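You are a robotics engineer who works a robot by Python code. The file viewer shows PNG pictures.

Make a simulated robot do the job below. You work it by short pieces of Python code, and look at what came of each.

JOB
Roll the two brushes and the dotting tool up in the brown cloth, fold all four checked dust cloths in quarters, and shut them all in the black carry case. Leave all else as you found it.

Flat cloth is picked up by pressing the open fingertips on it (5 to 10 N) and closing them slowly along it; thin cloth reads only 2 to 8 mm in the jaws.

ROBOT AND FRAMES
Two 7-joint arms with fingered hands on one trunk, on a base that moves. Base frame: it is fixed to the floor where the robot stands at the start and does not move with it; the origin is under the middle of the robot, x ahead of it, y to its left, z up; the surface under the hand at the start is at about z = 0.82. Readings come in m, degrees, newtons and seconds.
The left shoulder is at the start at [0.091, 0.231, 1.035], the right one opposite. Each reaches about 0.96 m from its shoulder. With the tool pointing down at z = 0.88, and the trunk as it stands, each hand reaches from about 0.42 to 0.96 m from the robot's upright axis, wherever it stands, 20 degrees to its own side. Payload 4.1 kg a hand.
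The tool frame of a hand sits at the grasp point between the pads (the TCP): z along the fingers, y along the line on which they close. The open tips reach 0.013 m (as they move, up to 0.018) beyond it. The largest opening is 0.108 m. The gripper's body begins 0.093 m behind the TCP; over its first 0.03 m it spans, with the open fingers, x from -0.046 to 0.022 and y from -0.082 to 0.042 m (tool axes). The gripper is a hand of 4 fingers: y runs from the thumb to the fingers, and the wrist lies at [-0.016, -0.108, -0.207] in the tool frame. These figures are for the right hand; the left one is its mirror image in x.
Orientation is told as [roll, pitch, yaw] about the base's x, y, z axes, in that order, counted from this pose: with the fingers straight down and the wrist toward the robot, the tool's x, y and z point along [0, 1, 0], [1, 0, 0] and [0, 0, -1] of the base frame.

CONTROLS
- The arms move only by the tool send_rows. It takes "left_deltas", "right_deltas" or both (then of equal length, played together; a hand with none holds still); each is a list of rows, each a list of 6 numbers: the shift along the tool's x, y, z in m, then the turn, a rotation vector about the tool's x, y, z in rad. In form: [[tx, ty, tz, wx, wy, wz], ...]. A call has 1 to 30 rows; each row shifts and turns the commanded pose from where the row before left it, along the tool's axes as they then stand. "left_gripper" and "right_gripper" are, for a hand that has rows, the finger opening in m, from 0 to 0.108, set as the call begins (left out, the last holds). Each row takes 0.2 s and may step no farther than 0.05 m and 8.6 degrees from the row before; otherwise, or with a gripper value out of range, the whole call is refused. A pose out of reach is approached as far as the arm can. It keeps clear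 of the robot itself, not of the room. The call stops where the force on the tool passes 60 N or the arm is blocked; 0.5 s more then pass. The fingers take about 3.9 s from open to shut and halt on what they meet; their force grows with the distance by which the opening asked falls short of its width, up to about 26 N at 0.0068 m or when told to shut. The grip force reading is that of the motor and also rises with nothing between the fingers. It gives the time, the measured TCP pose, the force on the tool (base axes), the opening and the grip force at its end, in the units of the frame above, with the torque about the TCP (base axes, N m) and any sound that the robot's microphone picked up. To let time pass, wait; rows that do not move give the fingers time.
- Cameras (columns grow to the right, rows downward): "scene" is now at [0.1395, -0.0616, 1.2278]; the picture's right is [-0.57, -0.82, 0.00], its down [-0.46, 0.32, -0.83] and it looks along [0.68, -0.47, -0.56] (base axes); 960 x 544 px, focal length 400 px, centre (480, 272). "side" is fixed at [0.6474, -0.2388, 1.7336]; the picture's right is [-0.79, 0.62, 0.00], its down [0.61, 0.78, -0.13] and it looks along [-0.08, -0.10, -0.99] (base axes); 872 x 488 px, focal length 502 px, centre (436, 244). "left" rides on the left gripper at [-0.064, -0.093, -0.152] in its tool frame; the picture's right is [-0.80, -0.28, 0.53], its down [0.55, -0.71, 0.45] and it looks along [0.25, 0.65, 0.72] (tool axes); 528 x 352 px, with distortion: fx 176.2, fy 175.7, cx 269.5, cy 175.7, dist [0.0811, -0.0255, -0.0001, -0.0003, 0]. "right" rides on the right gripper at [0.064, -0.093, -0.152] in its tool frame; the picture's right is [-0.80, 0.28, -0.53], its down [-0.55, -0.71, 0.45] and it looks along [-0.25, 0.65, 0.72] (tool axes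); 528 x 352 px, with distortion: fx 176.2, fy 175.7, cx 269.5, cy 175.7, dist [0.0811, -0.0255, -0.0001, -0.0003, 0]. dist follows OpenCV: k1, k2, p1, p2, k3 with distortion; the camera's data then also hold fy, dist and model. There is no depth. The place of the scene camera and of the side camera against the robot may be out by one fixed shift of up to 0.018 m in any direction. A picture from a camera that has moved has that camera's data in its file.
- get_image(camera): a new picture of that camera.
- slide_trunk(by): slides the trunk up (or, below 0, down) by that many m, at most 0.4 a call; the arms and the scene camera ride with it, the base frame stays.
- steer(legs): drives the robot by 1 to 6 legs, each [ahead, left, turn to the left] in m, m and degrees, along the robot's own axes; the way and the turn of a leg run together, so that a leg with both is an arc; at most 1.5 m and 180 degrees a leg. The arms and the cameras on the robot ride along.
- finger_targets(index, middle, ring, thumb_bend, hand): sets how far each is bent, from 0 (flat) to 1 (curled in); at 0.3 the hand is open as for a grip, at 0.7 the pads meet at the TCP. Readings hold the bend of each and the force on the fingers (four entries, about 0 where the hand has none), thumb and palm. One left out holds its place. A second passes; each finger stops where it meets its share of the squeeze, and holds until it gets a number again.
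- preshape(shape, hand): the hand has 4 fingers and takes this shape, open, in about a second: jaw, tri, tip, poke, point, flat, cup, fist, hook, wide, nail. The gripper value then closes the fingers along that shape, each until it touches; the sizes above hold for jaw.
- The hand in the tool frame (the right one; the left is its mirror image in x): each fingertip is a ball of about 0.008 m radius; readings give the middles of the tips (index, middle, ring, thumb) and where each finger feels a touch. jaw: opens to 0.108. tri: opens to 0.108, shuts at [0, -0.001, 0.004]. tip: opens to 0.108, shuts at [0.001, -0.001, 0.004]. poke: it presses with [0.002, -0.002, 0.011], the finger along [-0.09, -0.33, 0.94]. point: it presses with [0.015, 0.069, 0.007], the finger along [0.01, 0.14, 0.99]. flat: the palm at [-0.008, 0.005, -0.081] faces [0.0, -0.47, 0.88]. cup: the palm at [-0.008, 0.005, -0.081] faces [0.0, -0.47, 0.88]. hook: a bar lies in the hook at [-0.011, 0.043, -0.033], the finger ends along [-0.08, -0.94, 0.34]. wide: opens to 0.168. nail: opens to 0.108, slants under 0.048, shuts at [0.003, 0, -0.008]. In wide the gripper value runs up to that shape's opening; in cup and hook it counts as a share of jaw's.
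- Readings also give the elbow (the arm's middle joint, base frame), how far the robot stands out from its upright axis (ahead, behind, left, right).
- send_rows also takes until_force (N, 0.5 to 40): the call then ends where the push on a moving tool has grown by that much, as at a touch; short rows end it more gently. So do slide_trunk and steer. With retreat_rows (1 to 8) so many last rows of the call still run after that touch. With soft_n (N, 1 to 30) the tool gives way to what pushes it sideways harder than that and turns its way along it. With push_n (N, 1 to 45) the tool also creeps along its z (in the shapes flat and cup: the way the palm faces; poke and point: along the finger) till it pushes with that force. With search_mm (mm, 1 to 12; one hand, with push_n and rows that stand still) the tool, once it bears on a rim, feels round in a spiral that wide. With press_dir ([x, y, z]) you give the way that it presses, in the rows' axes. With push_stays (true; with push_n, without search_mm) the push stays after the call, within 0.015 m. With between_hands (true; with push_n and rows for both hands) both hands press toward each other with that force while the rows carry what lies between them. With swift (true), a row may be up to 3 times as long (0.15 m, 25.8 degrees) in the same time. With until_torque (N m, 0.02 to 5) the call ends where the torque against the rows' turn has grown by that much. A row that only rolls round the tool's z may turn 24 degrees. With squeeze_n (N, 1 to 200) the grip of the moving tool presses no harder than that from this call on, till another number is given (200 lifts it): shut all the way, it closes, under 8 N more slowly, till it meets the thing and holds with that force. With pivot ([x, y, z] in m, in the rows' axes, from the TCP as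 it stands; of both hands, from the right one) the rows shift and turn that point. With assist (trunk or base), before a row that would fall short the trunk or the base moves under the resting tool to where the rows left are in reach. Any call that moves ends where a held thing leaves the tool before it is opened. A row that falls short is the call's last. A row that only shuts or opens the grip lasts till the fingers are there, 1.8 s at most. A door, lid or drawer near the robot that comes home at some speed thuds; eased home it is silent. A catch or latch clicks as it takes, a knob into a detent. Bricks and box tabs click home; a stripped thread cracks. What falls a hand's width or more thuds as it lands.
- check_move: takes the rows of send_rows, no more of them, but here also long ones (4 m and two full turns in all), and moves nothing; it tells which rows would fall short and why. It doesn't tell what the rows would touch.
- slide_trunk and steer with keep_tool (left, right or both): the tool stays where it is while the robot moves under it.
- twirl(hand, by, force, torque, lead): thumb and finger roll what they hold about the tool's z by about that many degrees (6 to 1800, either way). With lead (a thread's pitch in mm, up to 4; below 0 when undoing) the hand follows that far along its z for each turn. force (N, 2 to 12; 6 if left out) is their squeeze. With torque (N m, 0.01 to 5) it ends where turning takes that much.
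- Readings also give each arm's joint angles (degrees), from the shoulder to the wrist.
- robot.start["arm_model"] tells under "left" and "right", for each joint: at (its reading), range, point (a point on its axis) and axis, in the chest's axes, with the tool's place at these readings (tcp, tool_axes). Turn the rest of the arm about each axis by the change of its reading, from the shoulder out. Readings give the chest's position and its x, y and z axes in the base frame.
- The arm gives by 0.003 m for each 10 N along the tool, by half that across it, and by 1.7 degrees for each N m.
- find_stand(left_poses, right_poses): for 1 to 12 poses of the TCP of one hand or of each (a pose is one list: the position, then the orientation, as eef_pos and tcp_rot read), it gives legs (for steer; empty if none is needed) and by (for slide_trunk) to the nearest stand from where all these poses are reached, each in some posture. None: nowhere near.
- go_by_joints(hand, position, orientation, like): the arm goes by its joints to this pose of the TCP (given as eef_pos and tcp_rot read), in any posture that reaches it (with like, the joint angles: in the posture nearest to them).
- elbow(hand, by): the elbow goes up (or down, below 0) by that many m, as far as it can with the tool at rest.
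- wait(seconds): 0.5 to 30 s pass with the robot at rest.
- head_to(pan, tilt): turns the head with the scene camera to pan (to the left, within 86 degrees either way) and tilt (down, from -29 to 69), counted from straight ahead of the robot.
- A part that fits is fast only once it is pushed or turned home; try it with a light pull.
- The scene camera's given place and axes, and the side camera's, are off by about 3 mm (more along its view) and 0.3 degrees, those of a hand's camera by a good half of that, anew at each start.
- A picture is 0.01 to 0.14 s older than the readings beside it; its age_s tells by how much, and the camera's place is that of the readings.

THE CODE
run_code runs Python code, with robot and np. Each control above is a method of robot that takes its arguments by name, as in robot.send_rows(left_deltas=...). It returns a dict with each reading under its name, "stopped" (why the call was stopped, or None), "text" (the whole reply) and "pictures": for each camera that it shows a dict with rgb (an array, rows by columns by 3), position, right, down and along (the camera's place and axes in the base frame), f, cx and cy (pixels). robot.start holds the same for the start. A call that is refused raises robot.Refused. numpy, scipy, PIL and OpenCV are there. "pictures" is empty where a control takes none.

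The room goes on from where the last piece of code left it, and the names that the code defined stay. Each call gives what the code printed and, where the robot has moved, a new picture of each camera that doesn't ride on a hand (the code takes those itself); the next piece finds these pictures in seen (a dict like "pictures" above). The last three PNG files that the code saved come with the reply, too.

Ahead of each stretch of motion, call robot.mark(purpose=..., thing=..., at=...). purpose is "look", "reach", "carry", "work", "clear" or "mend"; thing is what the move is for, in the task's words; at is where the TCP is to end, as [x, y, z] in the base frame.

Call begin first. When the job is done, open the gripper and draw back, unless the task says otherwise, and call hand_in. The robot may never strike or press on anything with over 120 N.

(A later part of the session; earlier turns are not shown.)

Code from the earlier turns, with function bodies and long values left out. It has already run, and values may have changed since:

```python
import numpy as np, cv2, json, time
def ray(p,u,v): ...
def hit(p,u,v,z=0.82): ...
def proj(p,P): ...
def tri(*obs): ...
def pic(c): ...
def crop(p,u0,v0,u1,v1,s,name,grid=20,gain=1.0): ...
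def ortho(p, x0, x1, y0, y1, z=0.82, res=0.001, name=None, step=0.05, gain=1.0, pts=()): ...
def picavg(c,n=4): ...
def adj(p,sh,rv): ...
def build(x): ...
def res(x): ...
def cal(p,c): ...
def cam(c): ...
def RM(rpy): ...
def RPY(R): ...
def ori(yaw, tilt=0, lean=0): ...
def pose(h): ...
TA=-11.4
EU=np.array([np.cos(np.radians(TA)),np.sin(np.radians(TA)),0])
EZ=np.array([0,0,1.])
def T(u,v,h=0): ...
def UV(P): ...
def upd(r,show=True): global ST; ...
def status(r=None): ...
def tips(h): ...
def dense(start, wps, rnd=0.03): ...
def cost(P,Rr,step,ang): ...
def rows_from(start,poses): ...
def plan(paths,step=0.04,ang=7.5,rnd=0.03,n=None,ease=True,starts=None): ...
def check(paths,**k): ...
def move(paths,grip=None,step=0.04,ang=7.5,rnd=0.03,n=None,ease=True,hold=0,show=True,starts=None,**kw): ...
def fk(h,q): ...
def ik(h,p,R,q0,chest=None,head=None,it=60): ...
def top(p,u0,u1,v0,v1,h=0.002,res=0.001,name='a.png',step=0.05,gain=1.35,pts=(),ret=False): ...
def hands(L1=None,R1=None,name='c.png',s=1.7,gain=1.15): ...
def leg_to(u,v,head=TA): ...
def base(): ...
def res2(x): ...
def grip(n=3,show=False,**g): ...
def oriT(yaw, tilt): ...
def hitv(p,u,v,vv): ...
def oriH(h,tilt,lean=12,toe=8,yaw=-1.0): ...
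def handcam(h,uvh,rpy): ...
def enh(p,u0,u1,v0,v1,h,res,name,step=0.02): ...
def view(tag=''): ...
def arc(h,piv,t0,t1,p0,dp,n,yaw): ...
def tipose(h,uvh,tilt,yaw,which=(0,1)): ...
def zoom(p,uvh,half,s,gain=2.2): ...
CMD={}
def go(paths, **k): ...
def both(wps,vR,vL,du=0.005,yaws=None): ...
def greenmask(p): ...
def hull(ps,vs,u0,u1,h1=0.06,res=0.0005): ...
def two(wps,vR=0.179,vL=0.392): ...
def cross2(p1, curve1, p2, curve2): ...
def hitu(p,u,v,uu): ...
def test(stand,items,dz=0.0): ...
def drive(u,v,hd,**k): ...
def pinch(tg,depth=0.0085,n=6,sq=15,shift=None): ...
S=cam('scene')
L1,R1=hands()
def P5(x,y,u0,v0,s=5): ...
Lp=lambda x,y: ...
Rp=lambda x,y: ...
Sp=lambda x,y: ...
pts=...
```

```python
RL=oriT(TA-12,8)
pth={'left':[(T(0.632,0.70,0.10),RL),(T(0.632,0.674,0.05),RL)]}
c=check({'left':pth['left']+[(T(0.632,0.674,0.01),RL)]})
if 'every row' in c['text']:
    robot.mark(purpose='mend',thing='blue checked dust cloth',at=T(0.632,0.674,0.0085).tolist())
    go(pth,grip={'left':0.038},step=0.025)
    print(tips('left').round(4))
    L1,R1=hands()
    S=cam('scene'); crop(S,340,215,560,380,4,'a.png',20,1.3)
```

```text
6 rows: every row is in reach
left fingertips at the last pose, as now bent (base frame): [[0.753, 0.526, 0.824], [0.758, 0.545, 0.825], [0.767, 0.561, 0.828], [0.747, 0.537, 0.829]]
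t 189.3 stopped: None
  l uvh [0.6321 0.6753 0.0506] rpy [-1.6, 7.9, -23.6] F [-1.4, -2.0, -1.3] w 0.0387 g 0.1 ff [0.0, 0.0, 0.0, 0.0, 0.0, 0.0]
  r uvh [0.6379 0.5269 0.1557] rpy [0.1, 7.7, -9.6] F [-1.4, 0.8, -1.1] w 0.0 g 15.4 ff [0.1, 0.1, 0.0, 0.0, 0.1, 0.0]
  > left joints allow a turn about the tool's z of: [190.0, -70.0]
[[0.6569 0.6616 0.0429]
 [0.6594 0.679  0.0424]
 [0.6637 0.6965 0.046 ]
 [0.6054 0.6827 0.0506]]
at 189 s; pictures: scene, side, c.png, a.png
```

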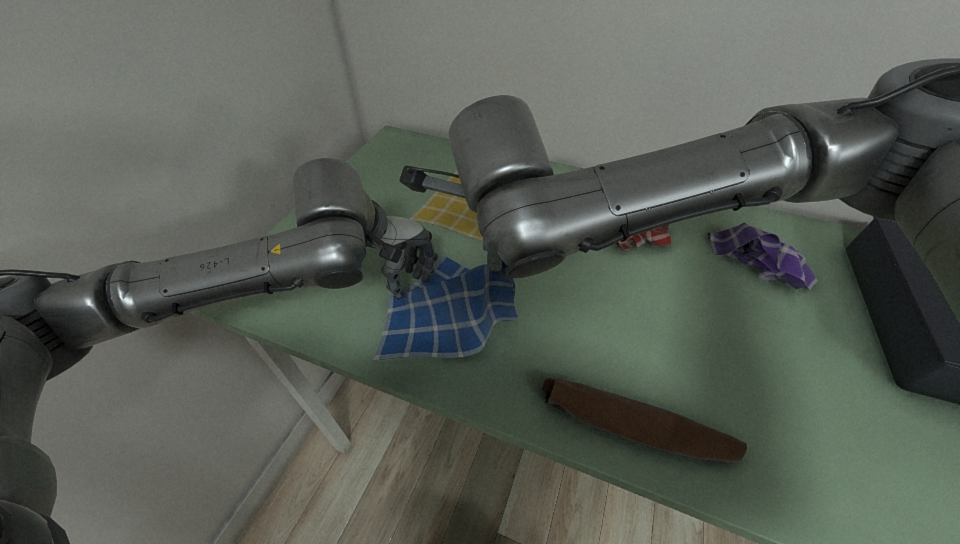

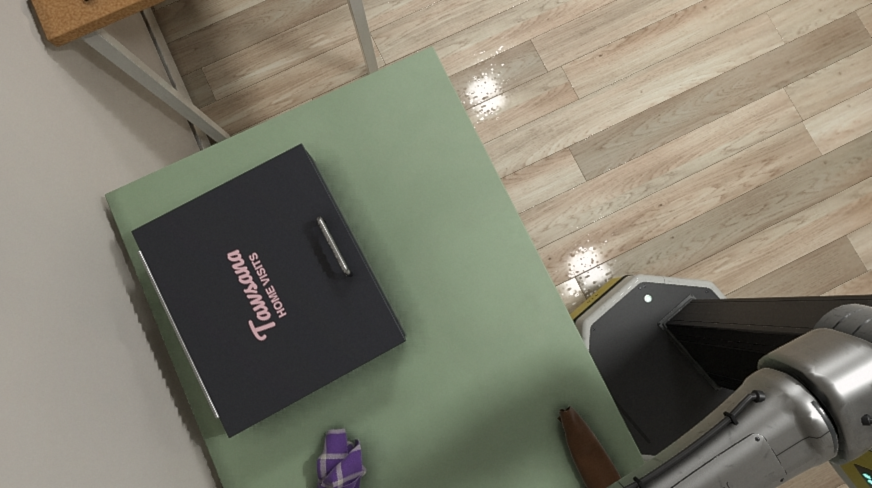

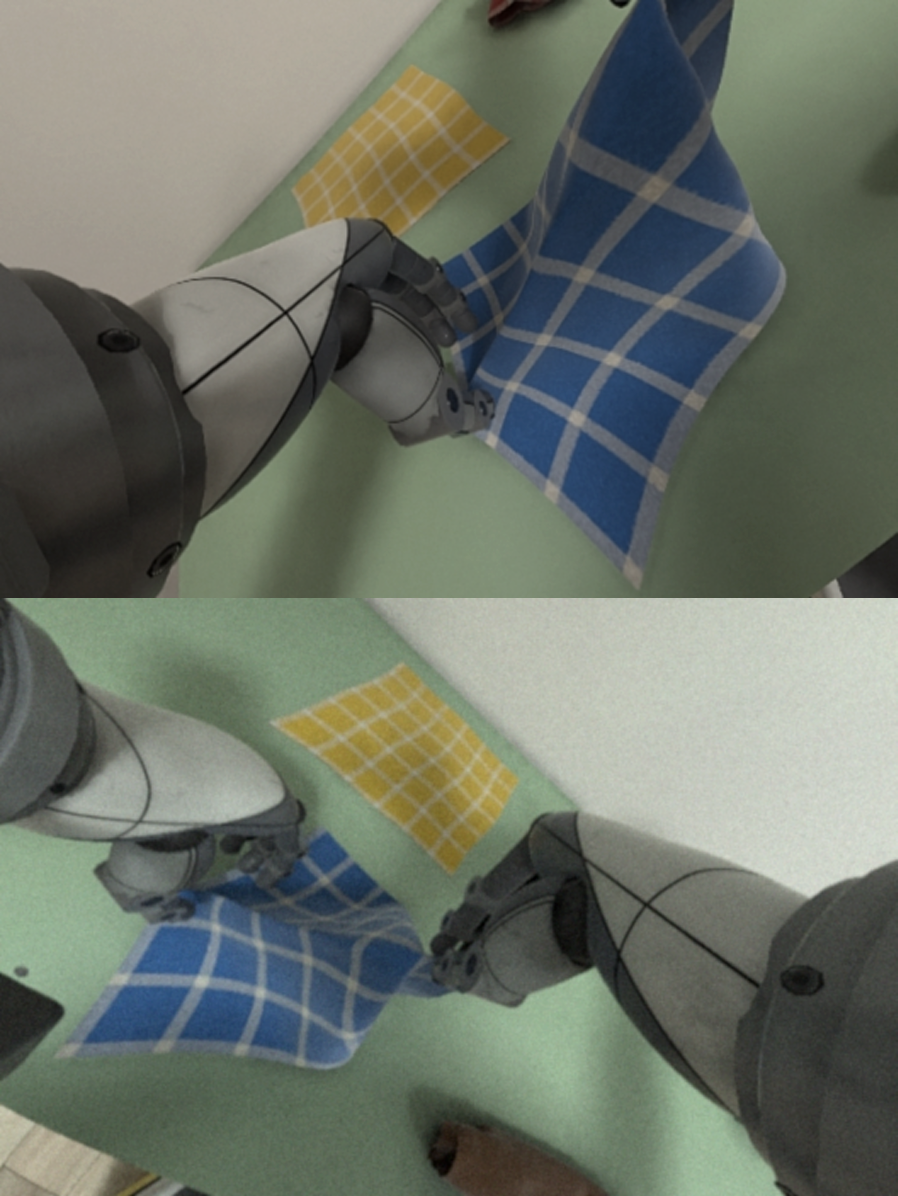

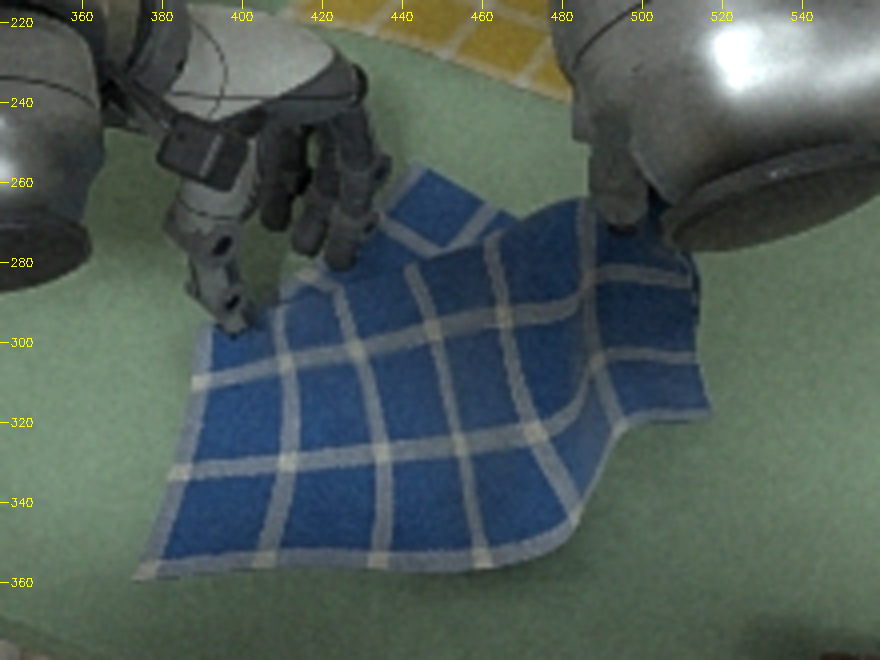

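```python
RL=oriT(TA-12,0)
r=pinch({'left':(0.631,0.674,RL)},n=8)
L1,R1=hands()
S=cam('scene'); crop(S,340,215,560,380,4,'a.png',20,1.3)
```

```text
t 191.7 stopped: None
  l uvh [0.6321 0.6742 0.0127] rpy [-0.1, -0.4, -23.5] F [-3.2, -0.9, 4.7] w 0.0391 g 0.1 ff [0.0, 0.0, 0.1, 0.0, 0.1, 0.0]
  r uvh [0.6377 0.5267 0.1558] rpy [0.1, 7.7, -9.6] F [-1.9, 1.0, -2.8] w 0.0 g 15.0 ff [0.0, 0.1, 0.1, 0.1, 0.1, 0.0]
  > left joints allow a turn about the tool's z of: [180.0, -60.0]
t 196.0 stopped: None
  l uvh [0.6315 0.6745 0.0134] rpy [-0.1, -0.1, -23.5] F [-3.3, -1.5, 6.4] w 0.0 g 15.1 ff [0.0, 0.0, 0.0, 0.1, 0.9, 0.0]
  r uvh [0.6376 0.5267 0.1559] rpy [0.1, 7.7, -9.6] F [-2.4, 1.9, -2.4] w 0.0 g 15.2 ff [0.0, 0.0, 0.0, 0.1, 0.0, 0.0]
  > left joints allow a turn about the tool's z of: [180.0, -60.0]
  gap left 0.017
at 196 s; pictures: scene, side, c.png, a.png
```

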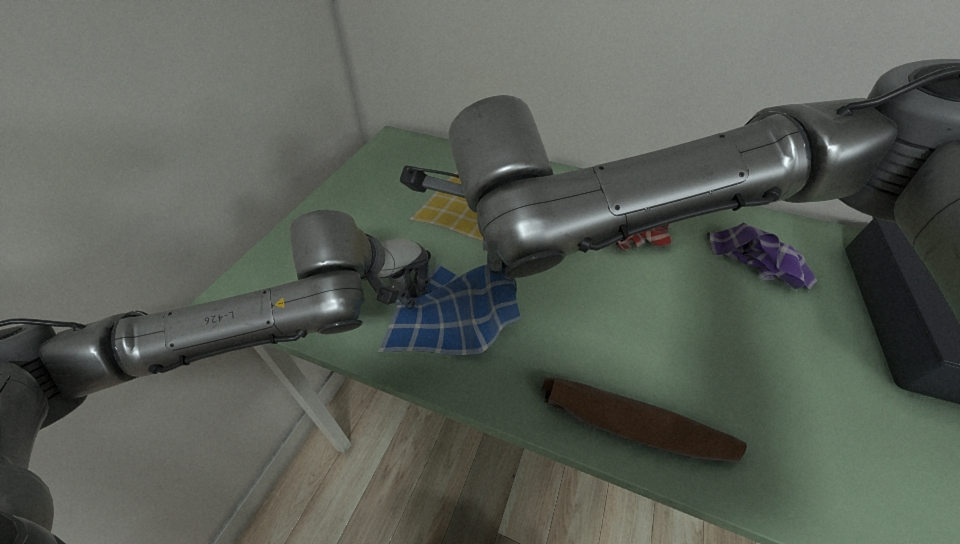

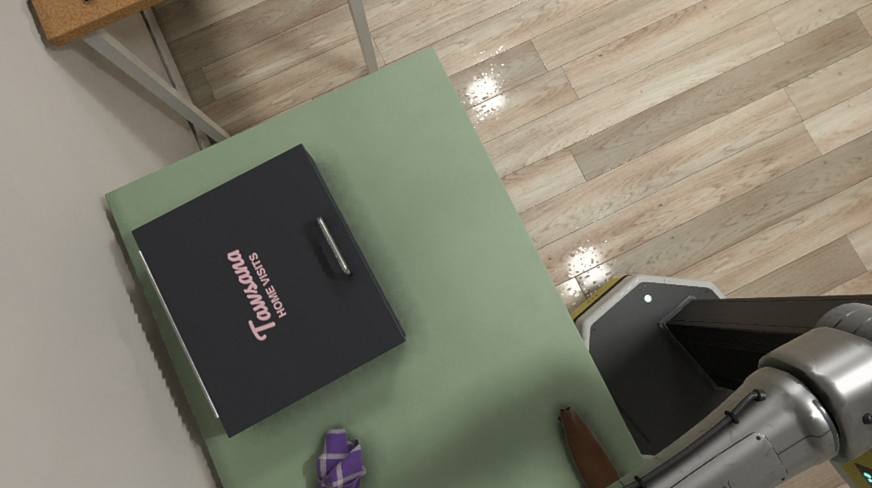

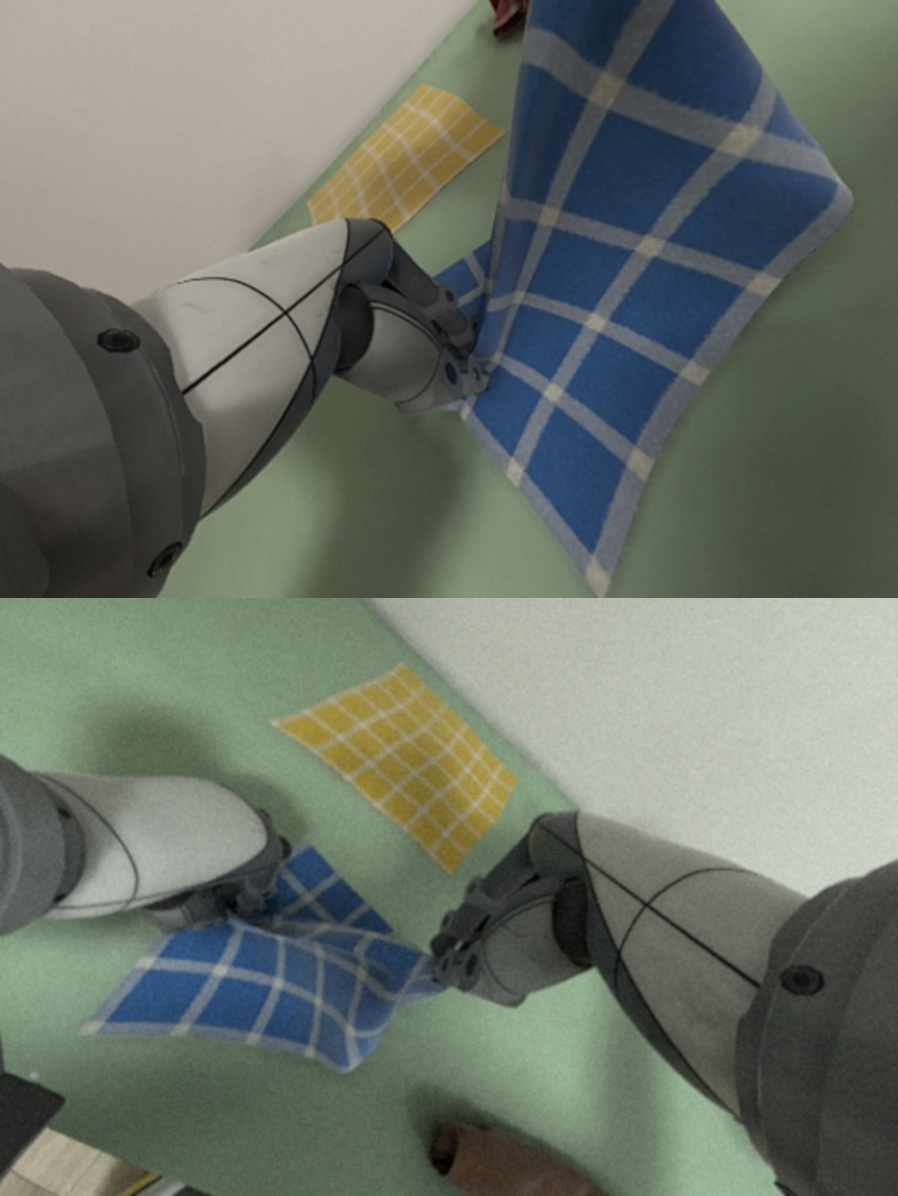

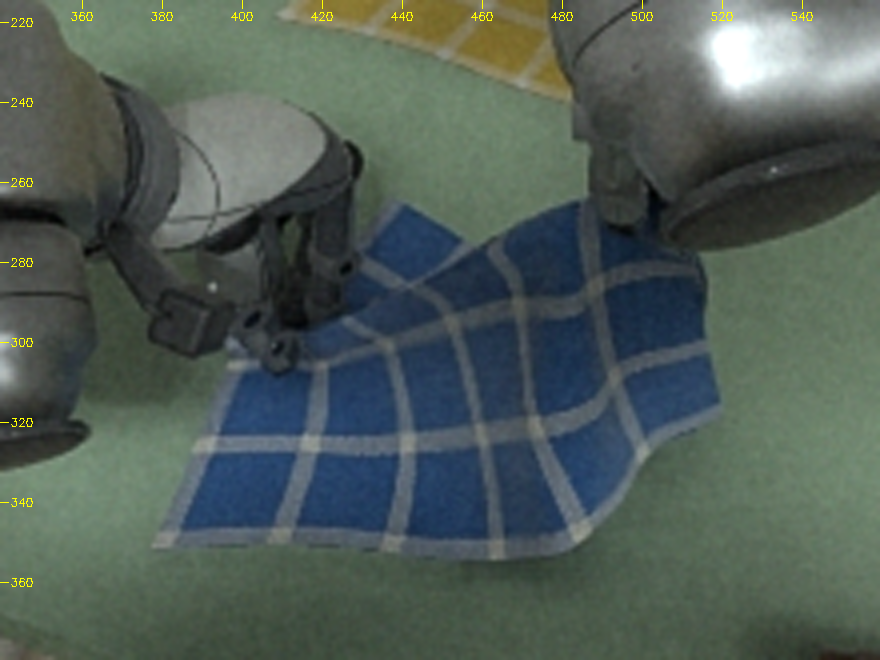

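```python
robot.mark(purpose='work',thing='blue checked dust cloth',at=T(0.632,0.731,0.156).tolist())
wp=[(T(0.632,0.700,0.05),oriT(TA-8,2)),(T(0.633,0.722,0.10),oriT(TA-3,5)),(T(0.634,0.731,0.156),oriT(TA+2,8))]
go({'left':wp},step=0.022)
L1,R1=hands()
S=cam('scene'); crop(S,320,185,560,380,4,'a.png',20,1.3)
```

```text
t 198.3 stopped: None
  l uvh [0.634  0.7318 0.1565] rpy [0.4, 7.8, -9.5] F [-1.6, -1.5, -3.3] w 0.0 g 14.9 ff [0.0, 0.1, 0.0, 0.1, 0.0, 0.0]
  r uvh [0.6379 0.527  0.1554] rpy [0.1, 7.7, -9.6] F [-1.0, 2.7, -2.7] w 0.0 g 15.3 ff [0.1, 0.0, 0.1, 0.0, 0.0, 0.0]
  > left joints allow a turn about the tool's z of: [230.0, -40.0]
at 200 s; pictures: scene, side, c.png, a.png
```

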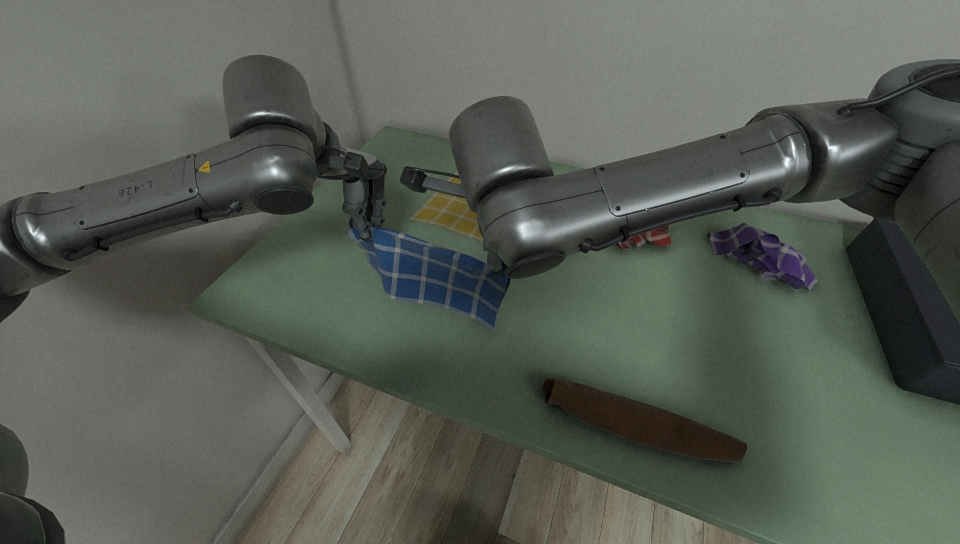

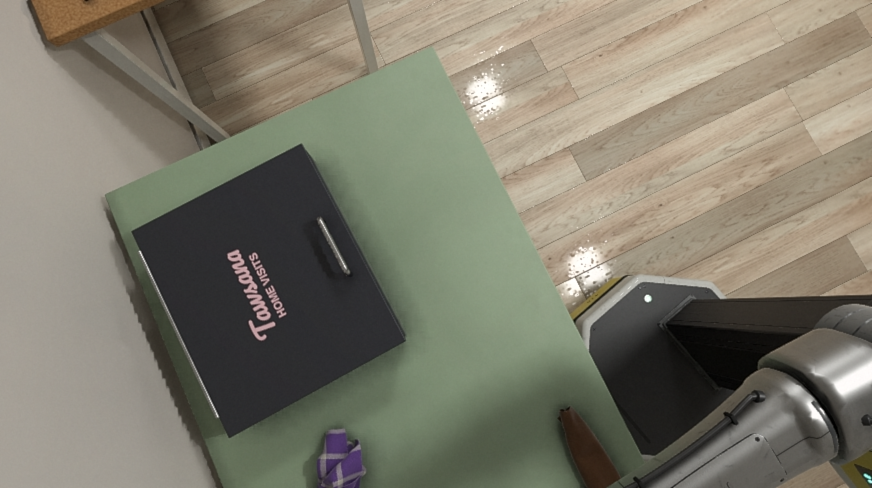

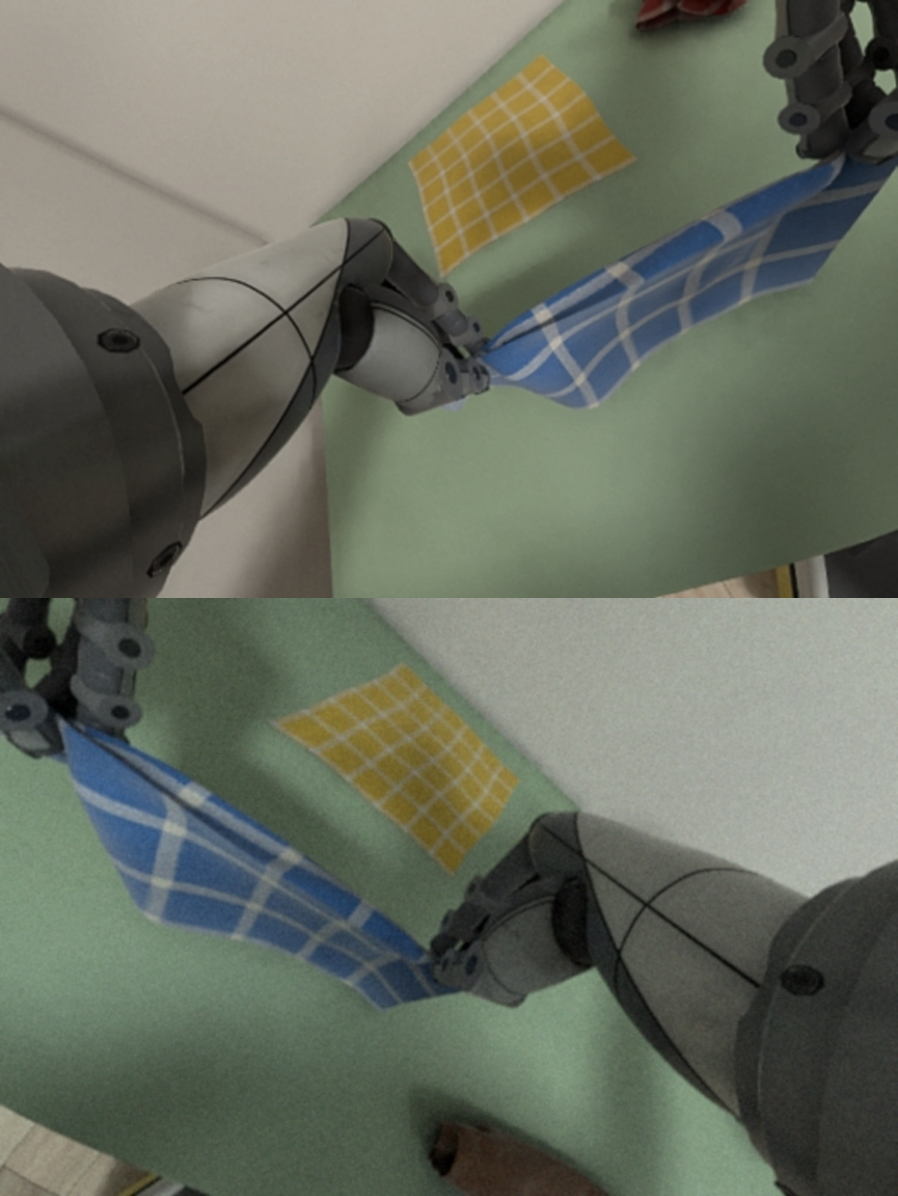

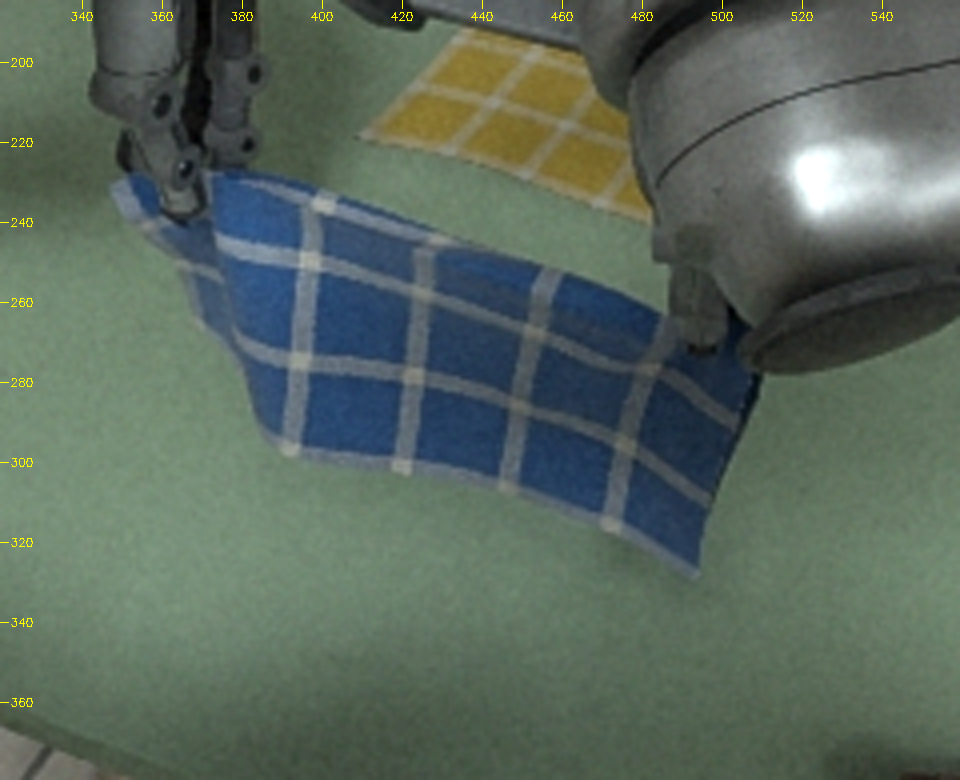

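```python
yR=yL=TA+2
wps=[(0.595,0.14,10),(0.61,0.112,16),(0.655,0.07,27),(0.705,0.036,38),(0.745,0.021,40)]
pth=both(wps,0.527,0.733,du=-0.006)
c=check(pth)
if 'every row' in c['text']:
    robot.mark(purpose='work',thing='blue checked dust cloth',at=T(0.745,0.63,0.021).tolist())
    go(pth,step=0.018,ang=4)
    L1,R1=hands()
    S=cam('scene'); crop(S,320,185,560,380,4,'a.png',20,1.3)
    top(L1,0.5,0.9,0.43,0.83,0.003,0.0005,'b.png',0.05)
```

```text
8 rows: every row is in reach
left fingertips at the last pose, as now bent (base frame): [[0.866, 0.562, 0.835], [0.872, 0.582, 0.835], [0.875, 0.6, 0.841], [0.857, 0.574, 0.846]]
right fingertips at the last pose, as now bent (base frame): [[0.836, 0.378, 0.834], [0.832, 0.361, 0.835], [0.83, 0.343, 0.84], [0.825, 0.372, 0.844]]
t 203.3 stopped: None
  l uvh [0.7391 0.7335 0.0216] rpy [1.5, 39.9, -8.8] F [-2.5, -2.4, -4.3] w 0.0 g 14.7 ff [0.0, 0.0, 0.0, 0.0, 0.0, 0.1]
  r uvh [0.7446 0.5266 0.0214] rpy [1.3, 40.1, -9.0] F [-3.1, 4.3, -0.8] w 0.0 g 14.8 ff [0.0, 0.1, 0.0, 0.0, 0.0, 0.0]
  > left joints allow a turn about the tool's z of: [60.0, -30.0]
  > right joints allow a turn about the tool's z of: [50.0, -100.0]
at 203 s; pictures: scene, side, c.png, a.png, b.png
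```

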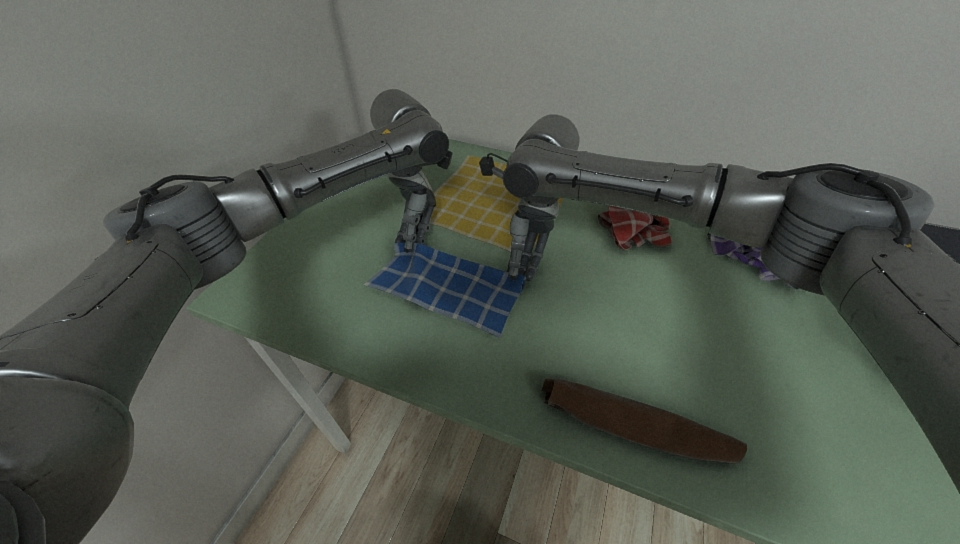

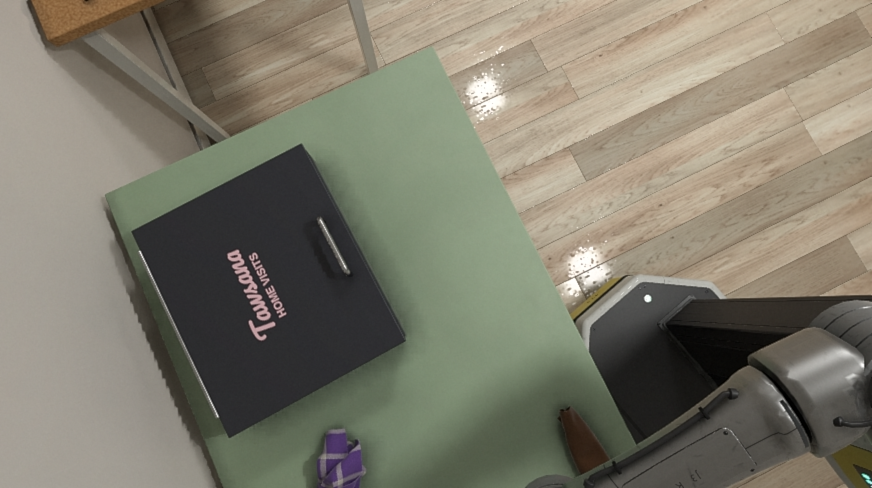

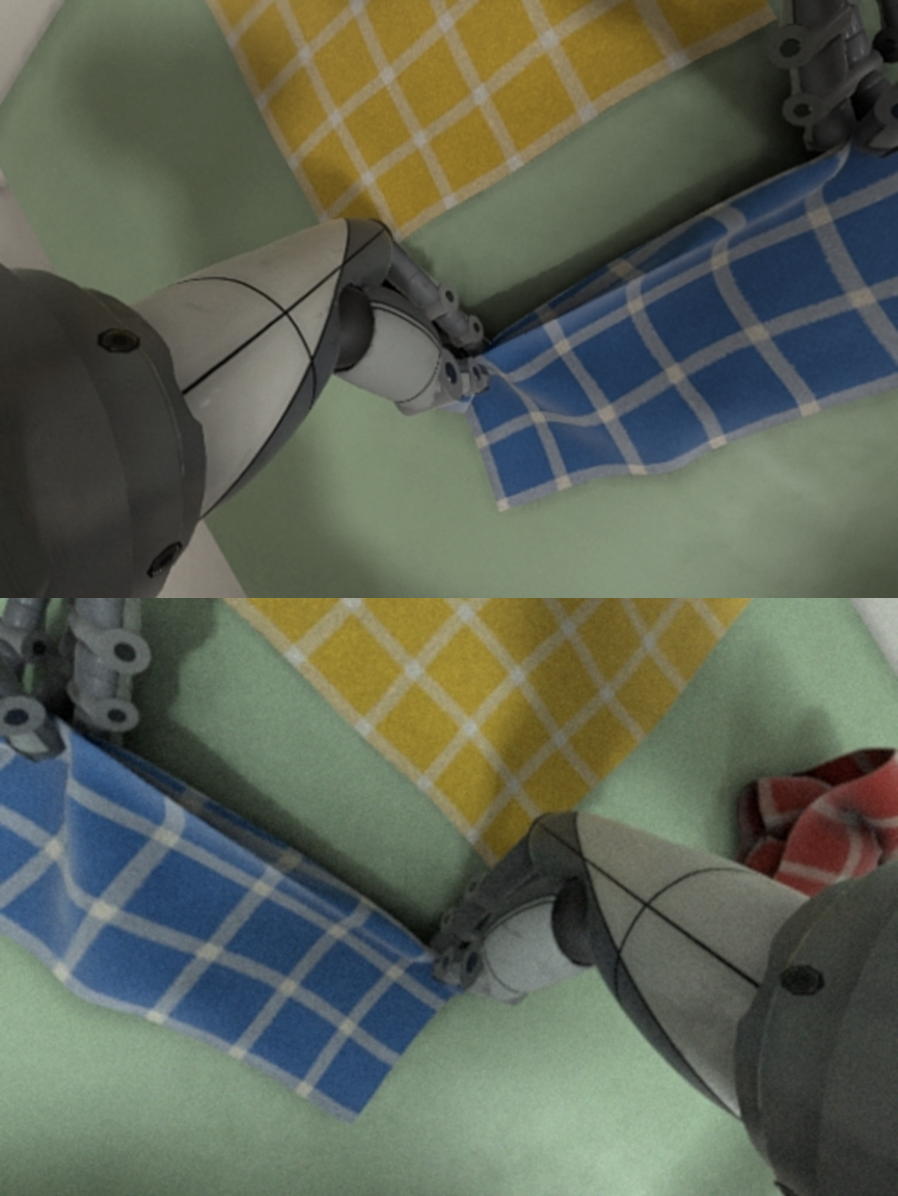

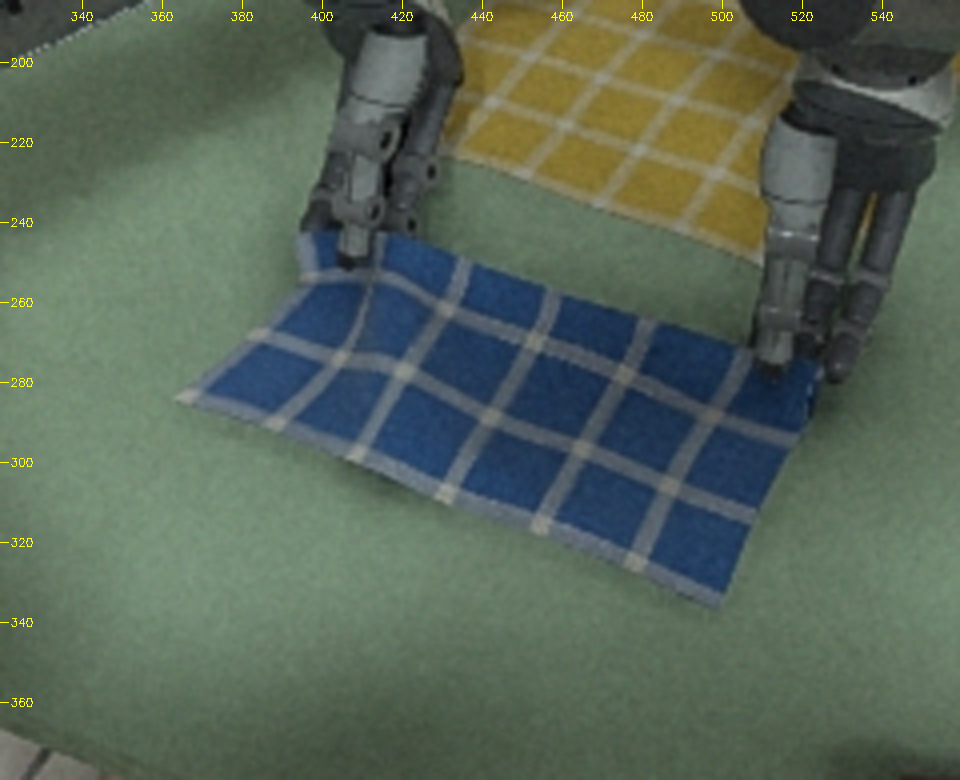

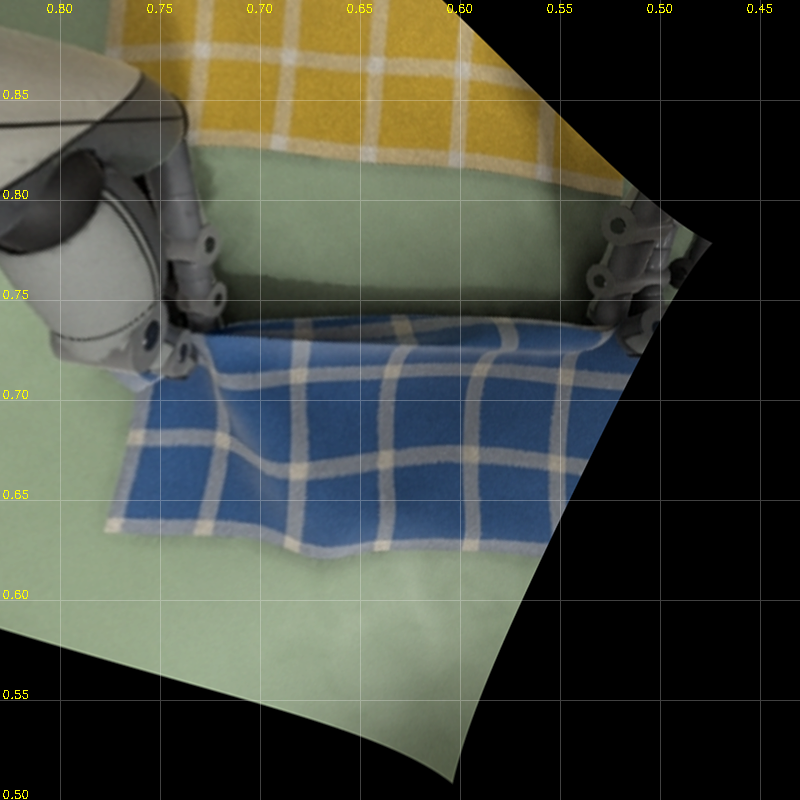

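```python
def letgo(hs,w=0.024,fwd=0.03,up=0.05,dirn=None,show=True):
    # open with the lower tips at rest, then slide out ahead and up
    dirn=EU if dirn is None else dirn
    a={};b={}
    for h in hs:
        p,R=CMD.get(h,pose(h)); y=R[:,1]; s=np.sign(y[2]) if abs(y[2])>0.1 else 0
        q=p+s*y*w/2*0.9
        a[h]=[(q,R)]; b[h]=[(q+dirn*fwd*0.7+EZ*0.004,R),(q+dirn*fwd+EZ*up,R)]
    go(a,n=5,ease=False,grip={h:w for h in hs},show=False)
    return go(b,step=0.018,rnd=0.015,show=show)
robot.mark(purpose='clear',thing='blue checked dust cloth',at=T(0.77,0.63,0.09).tolist())
letgo(('left','right'),up=0.06)
L1,R1=hands()
S=cam('scene'); crop(S,320,185,560,380,4,'a.png',20,1.3)
top(L1,0.5,0.9,0.43,0.83,0.003,0.0005,'b.png',0.05)
```

```text
t 206.5 stopped: None
  l uvh [0.7615 0.7328 0.0888] rpy [1.6, 39.8, -8.7] F [-2.1, -1.5, -3.7] w 0.0232 g 0.0 ff [0.1, 0.0, 0.1, 0.0, 0.0, 0.1]
  r uvh [0.7669 0.5264 0.0886] rpy [1.4, 40.0, -9.0] F [-2.3, 3.0, -3.0] w 0.0257 g 0.1 ff [0.0, 0.0, 0.1, 0.1, 0.0, 0.1]
  > left joints allow a turn about the tool's z of: [60.0, -30.0]
  > right joints allow a turn about the tool's z of: [40.0, -100.0]
at 206 s; pictures: scene, side, c.png, a.png, b.png
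```

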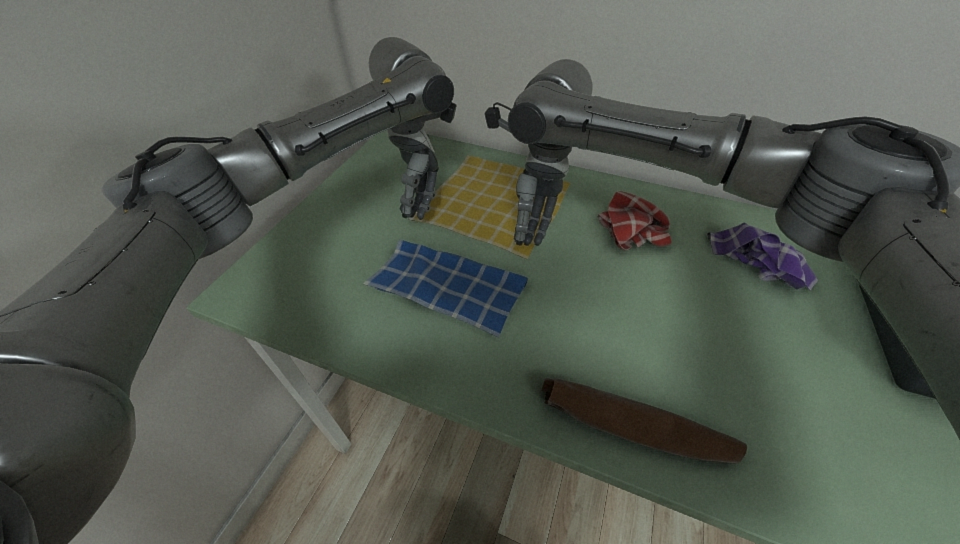

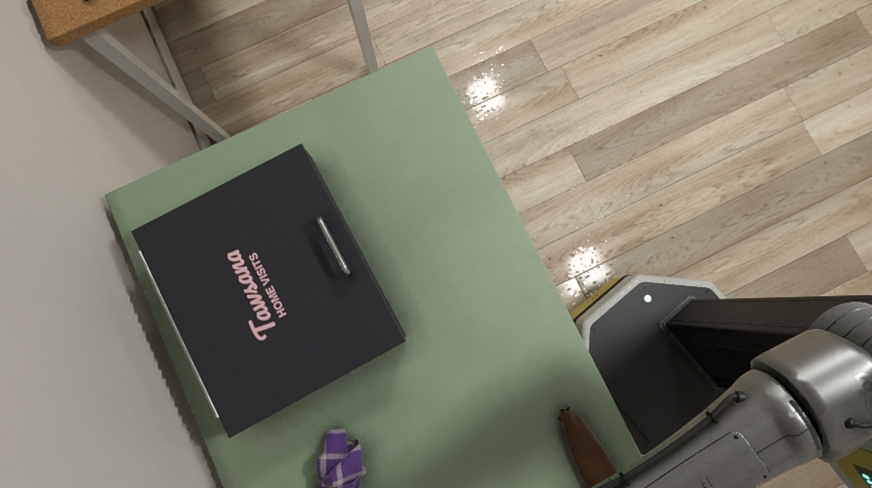

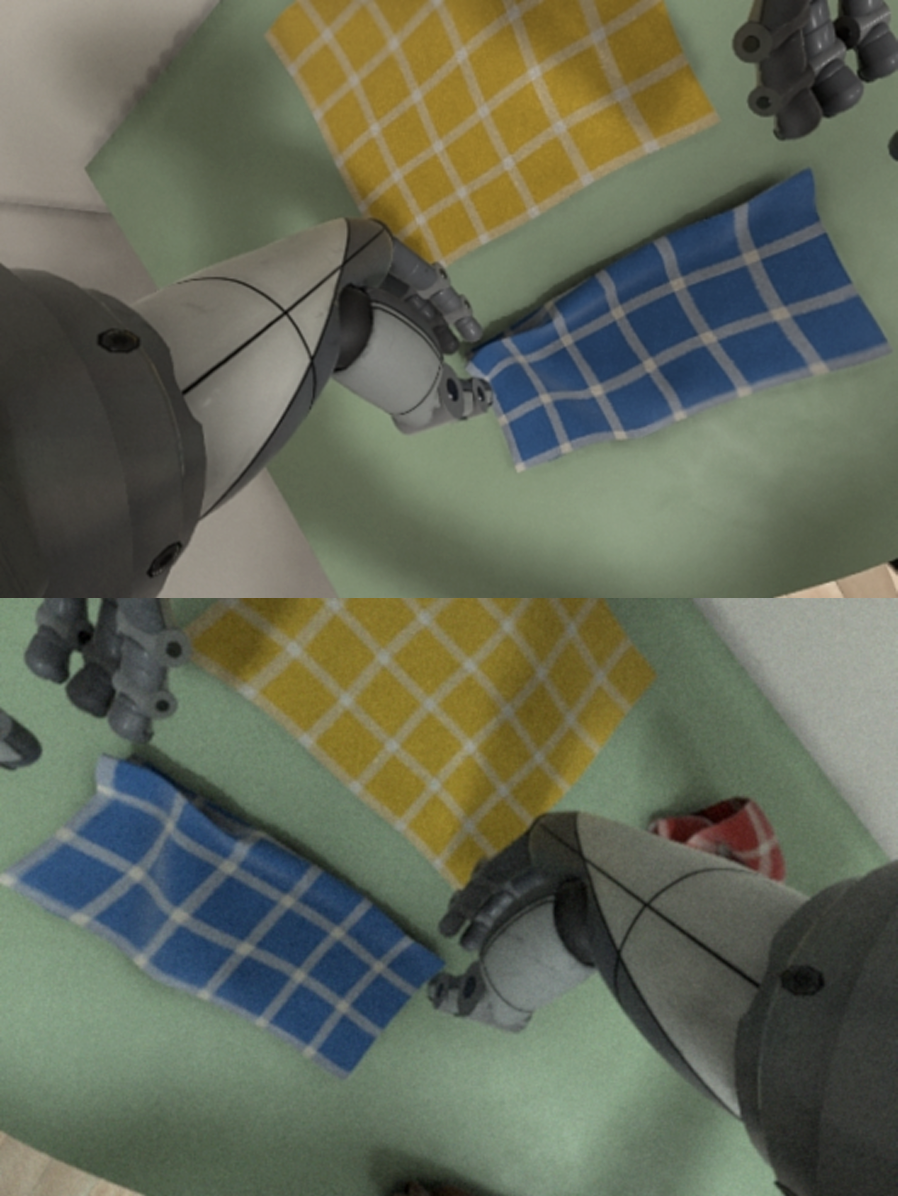

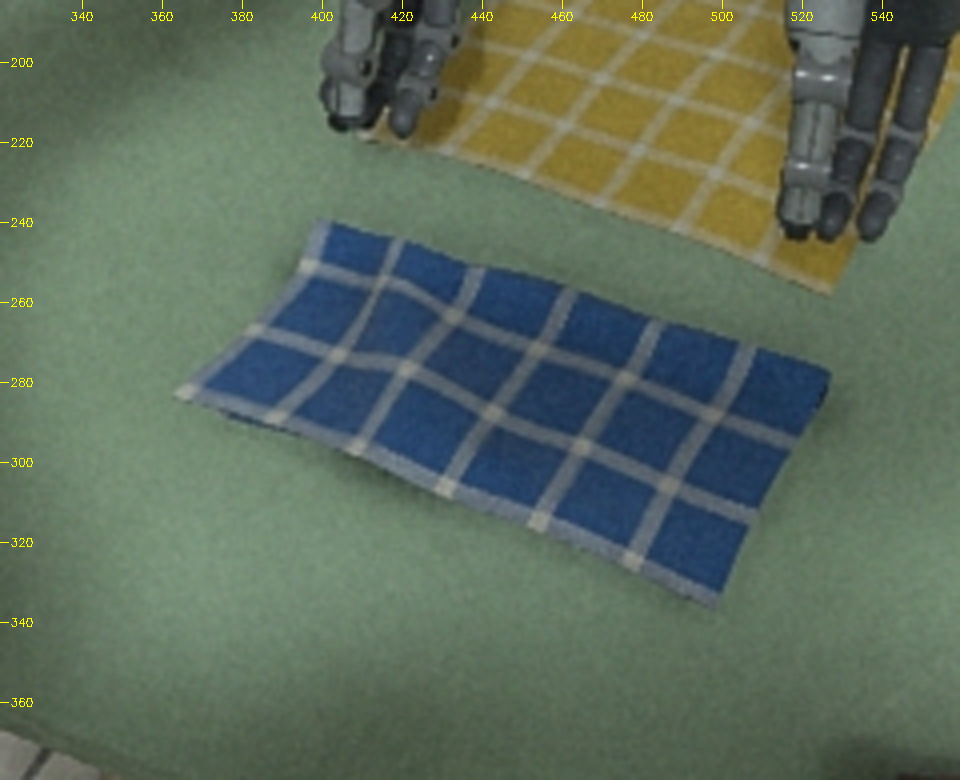

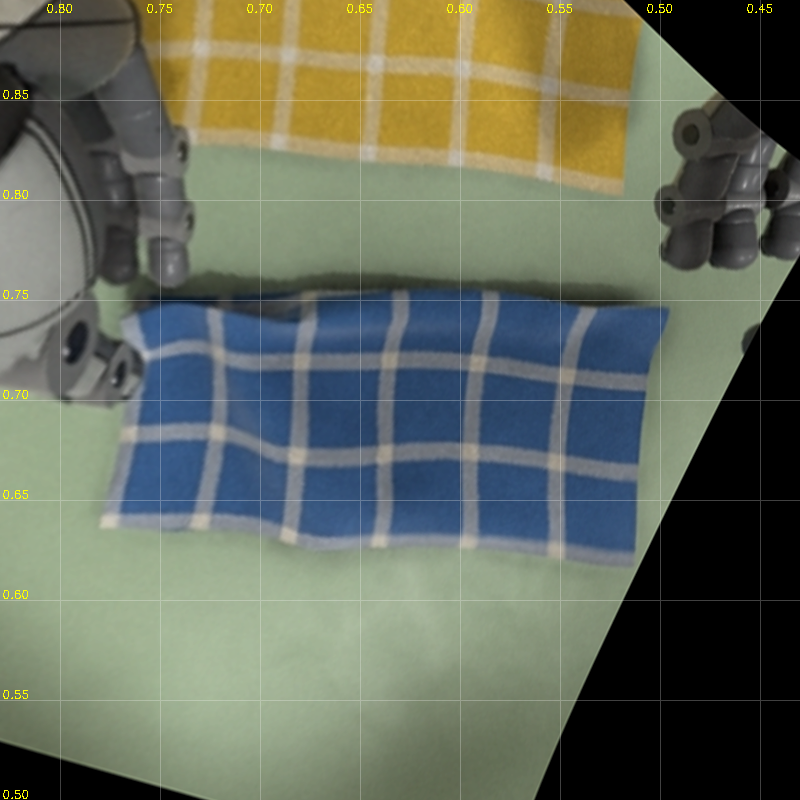

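```python
top(S,0.75,1.15,0.44,0.84,0.001,0.0005,'a.png',0.05)
top(L1,0.75,1.15,0.44,0.84,0.001,0.0005,'b.png',0.05)
top(R1,0.75,1.15,0.44,0.84,0.001,0.0005,'c.png',0.05)
```

```text
at 206 s; pictures: a.png, b.png, c.png
```

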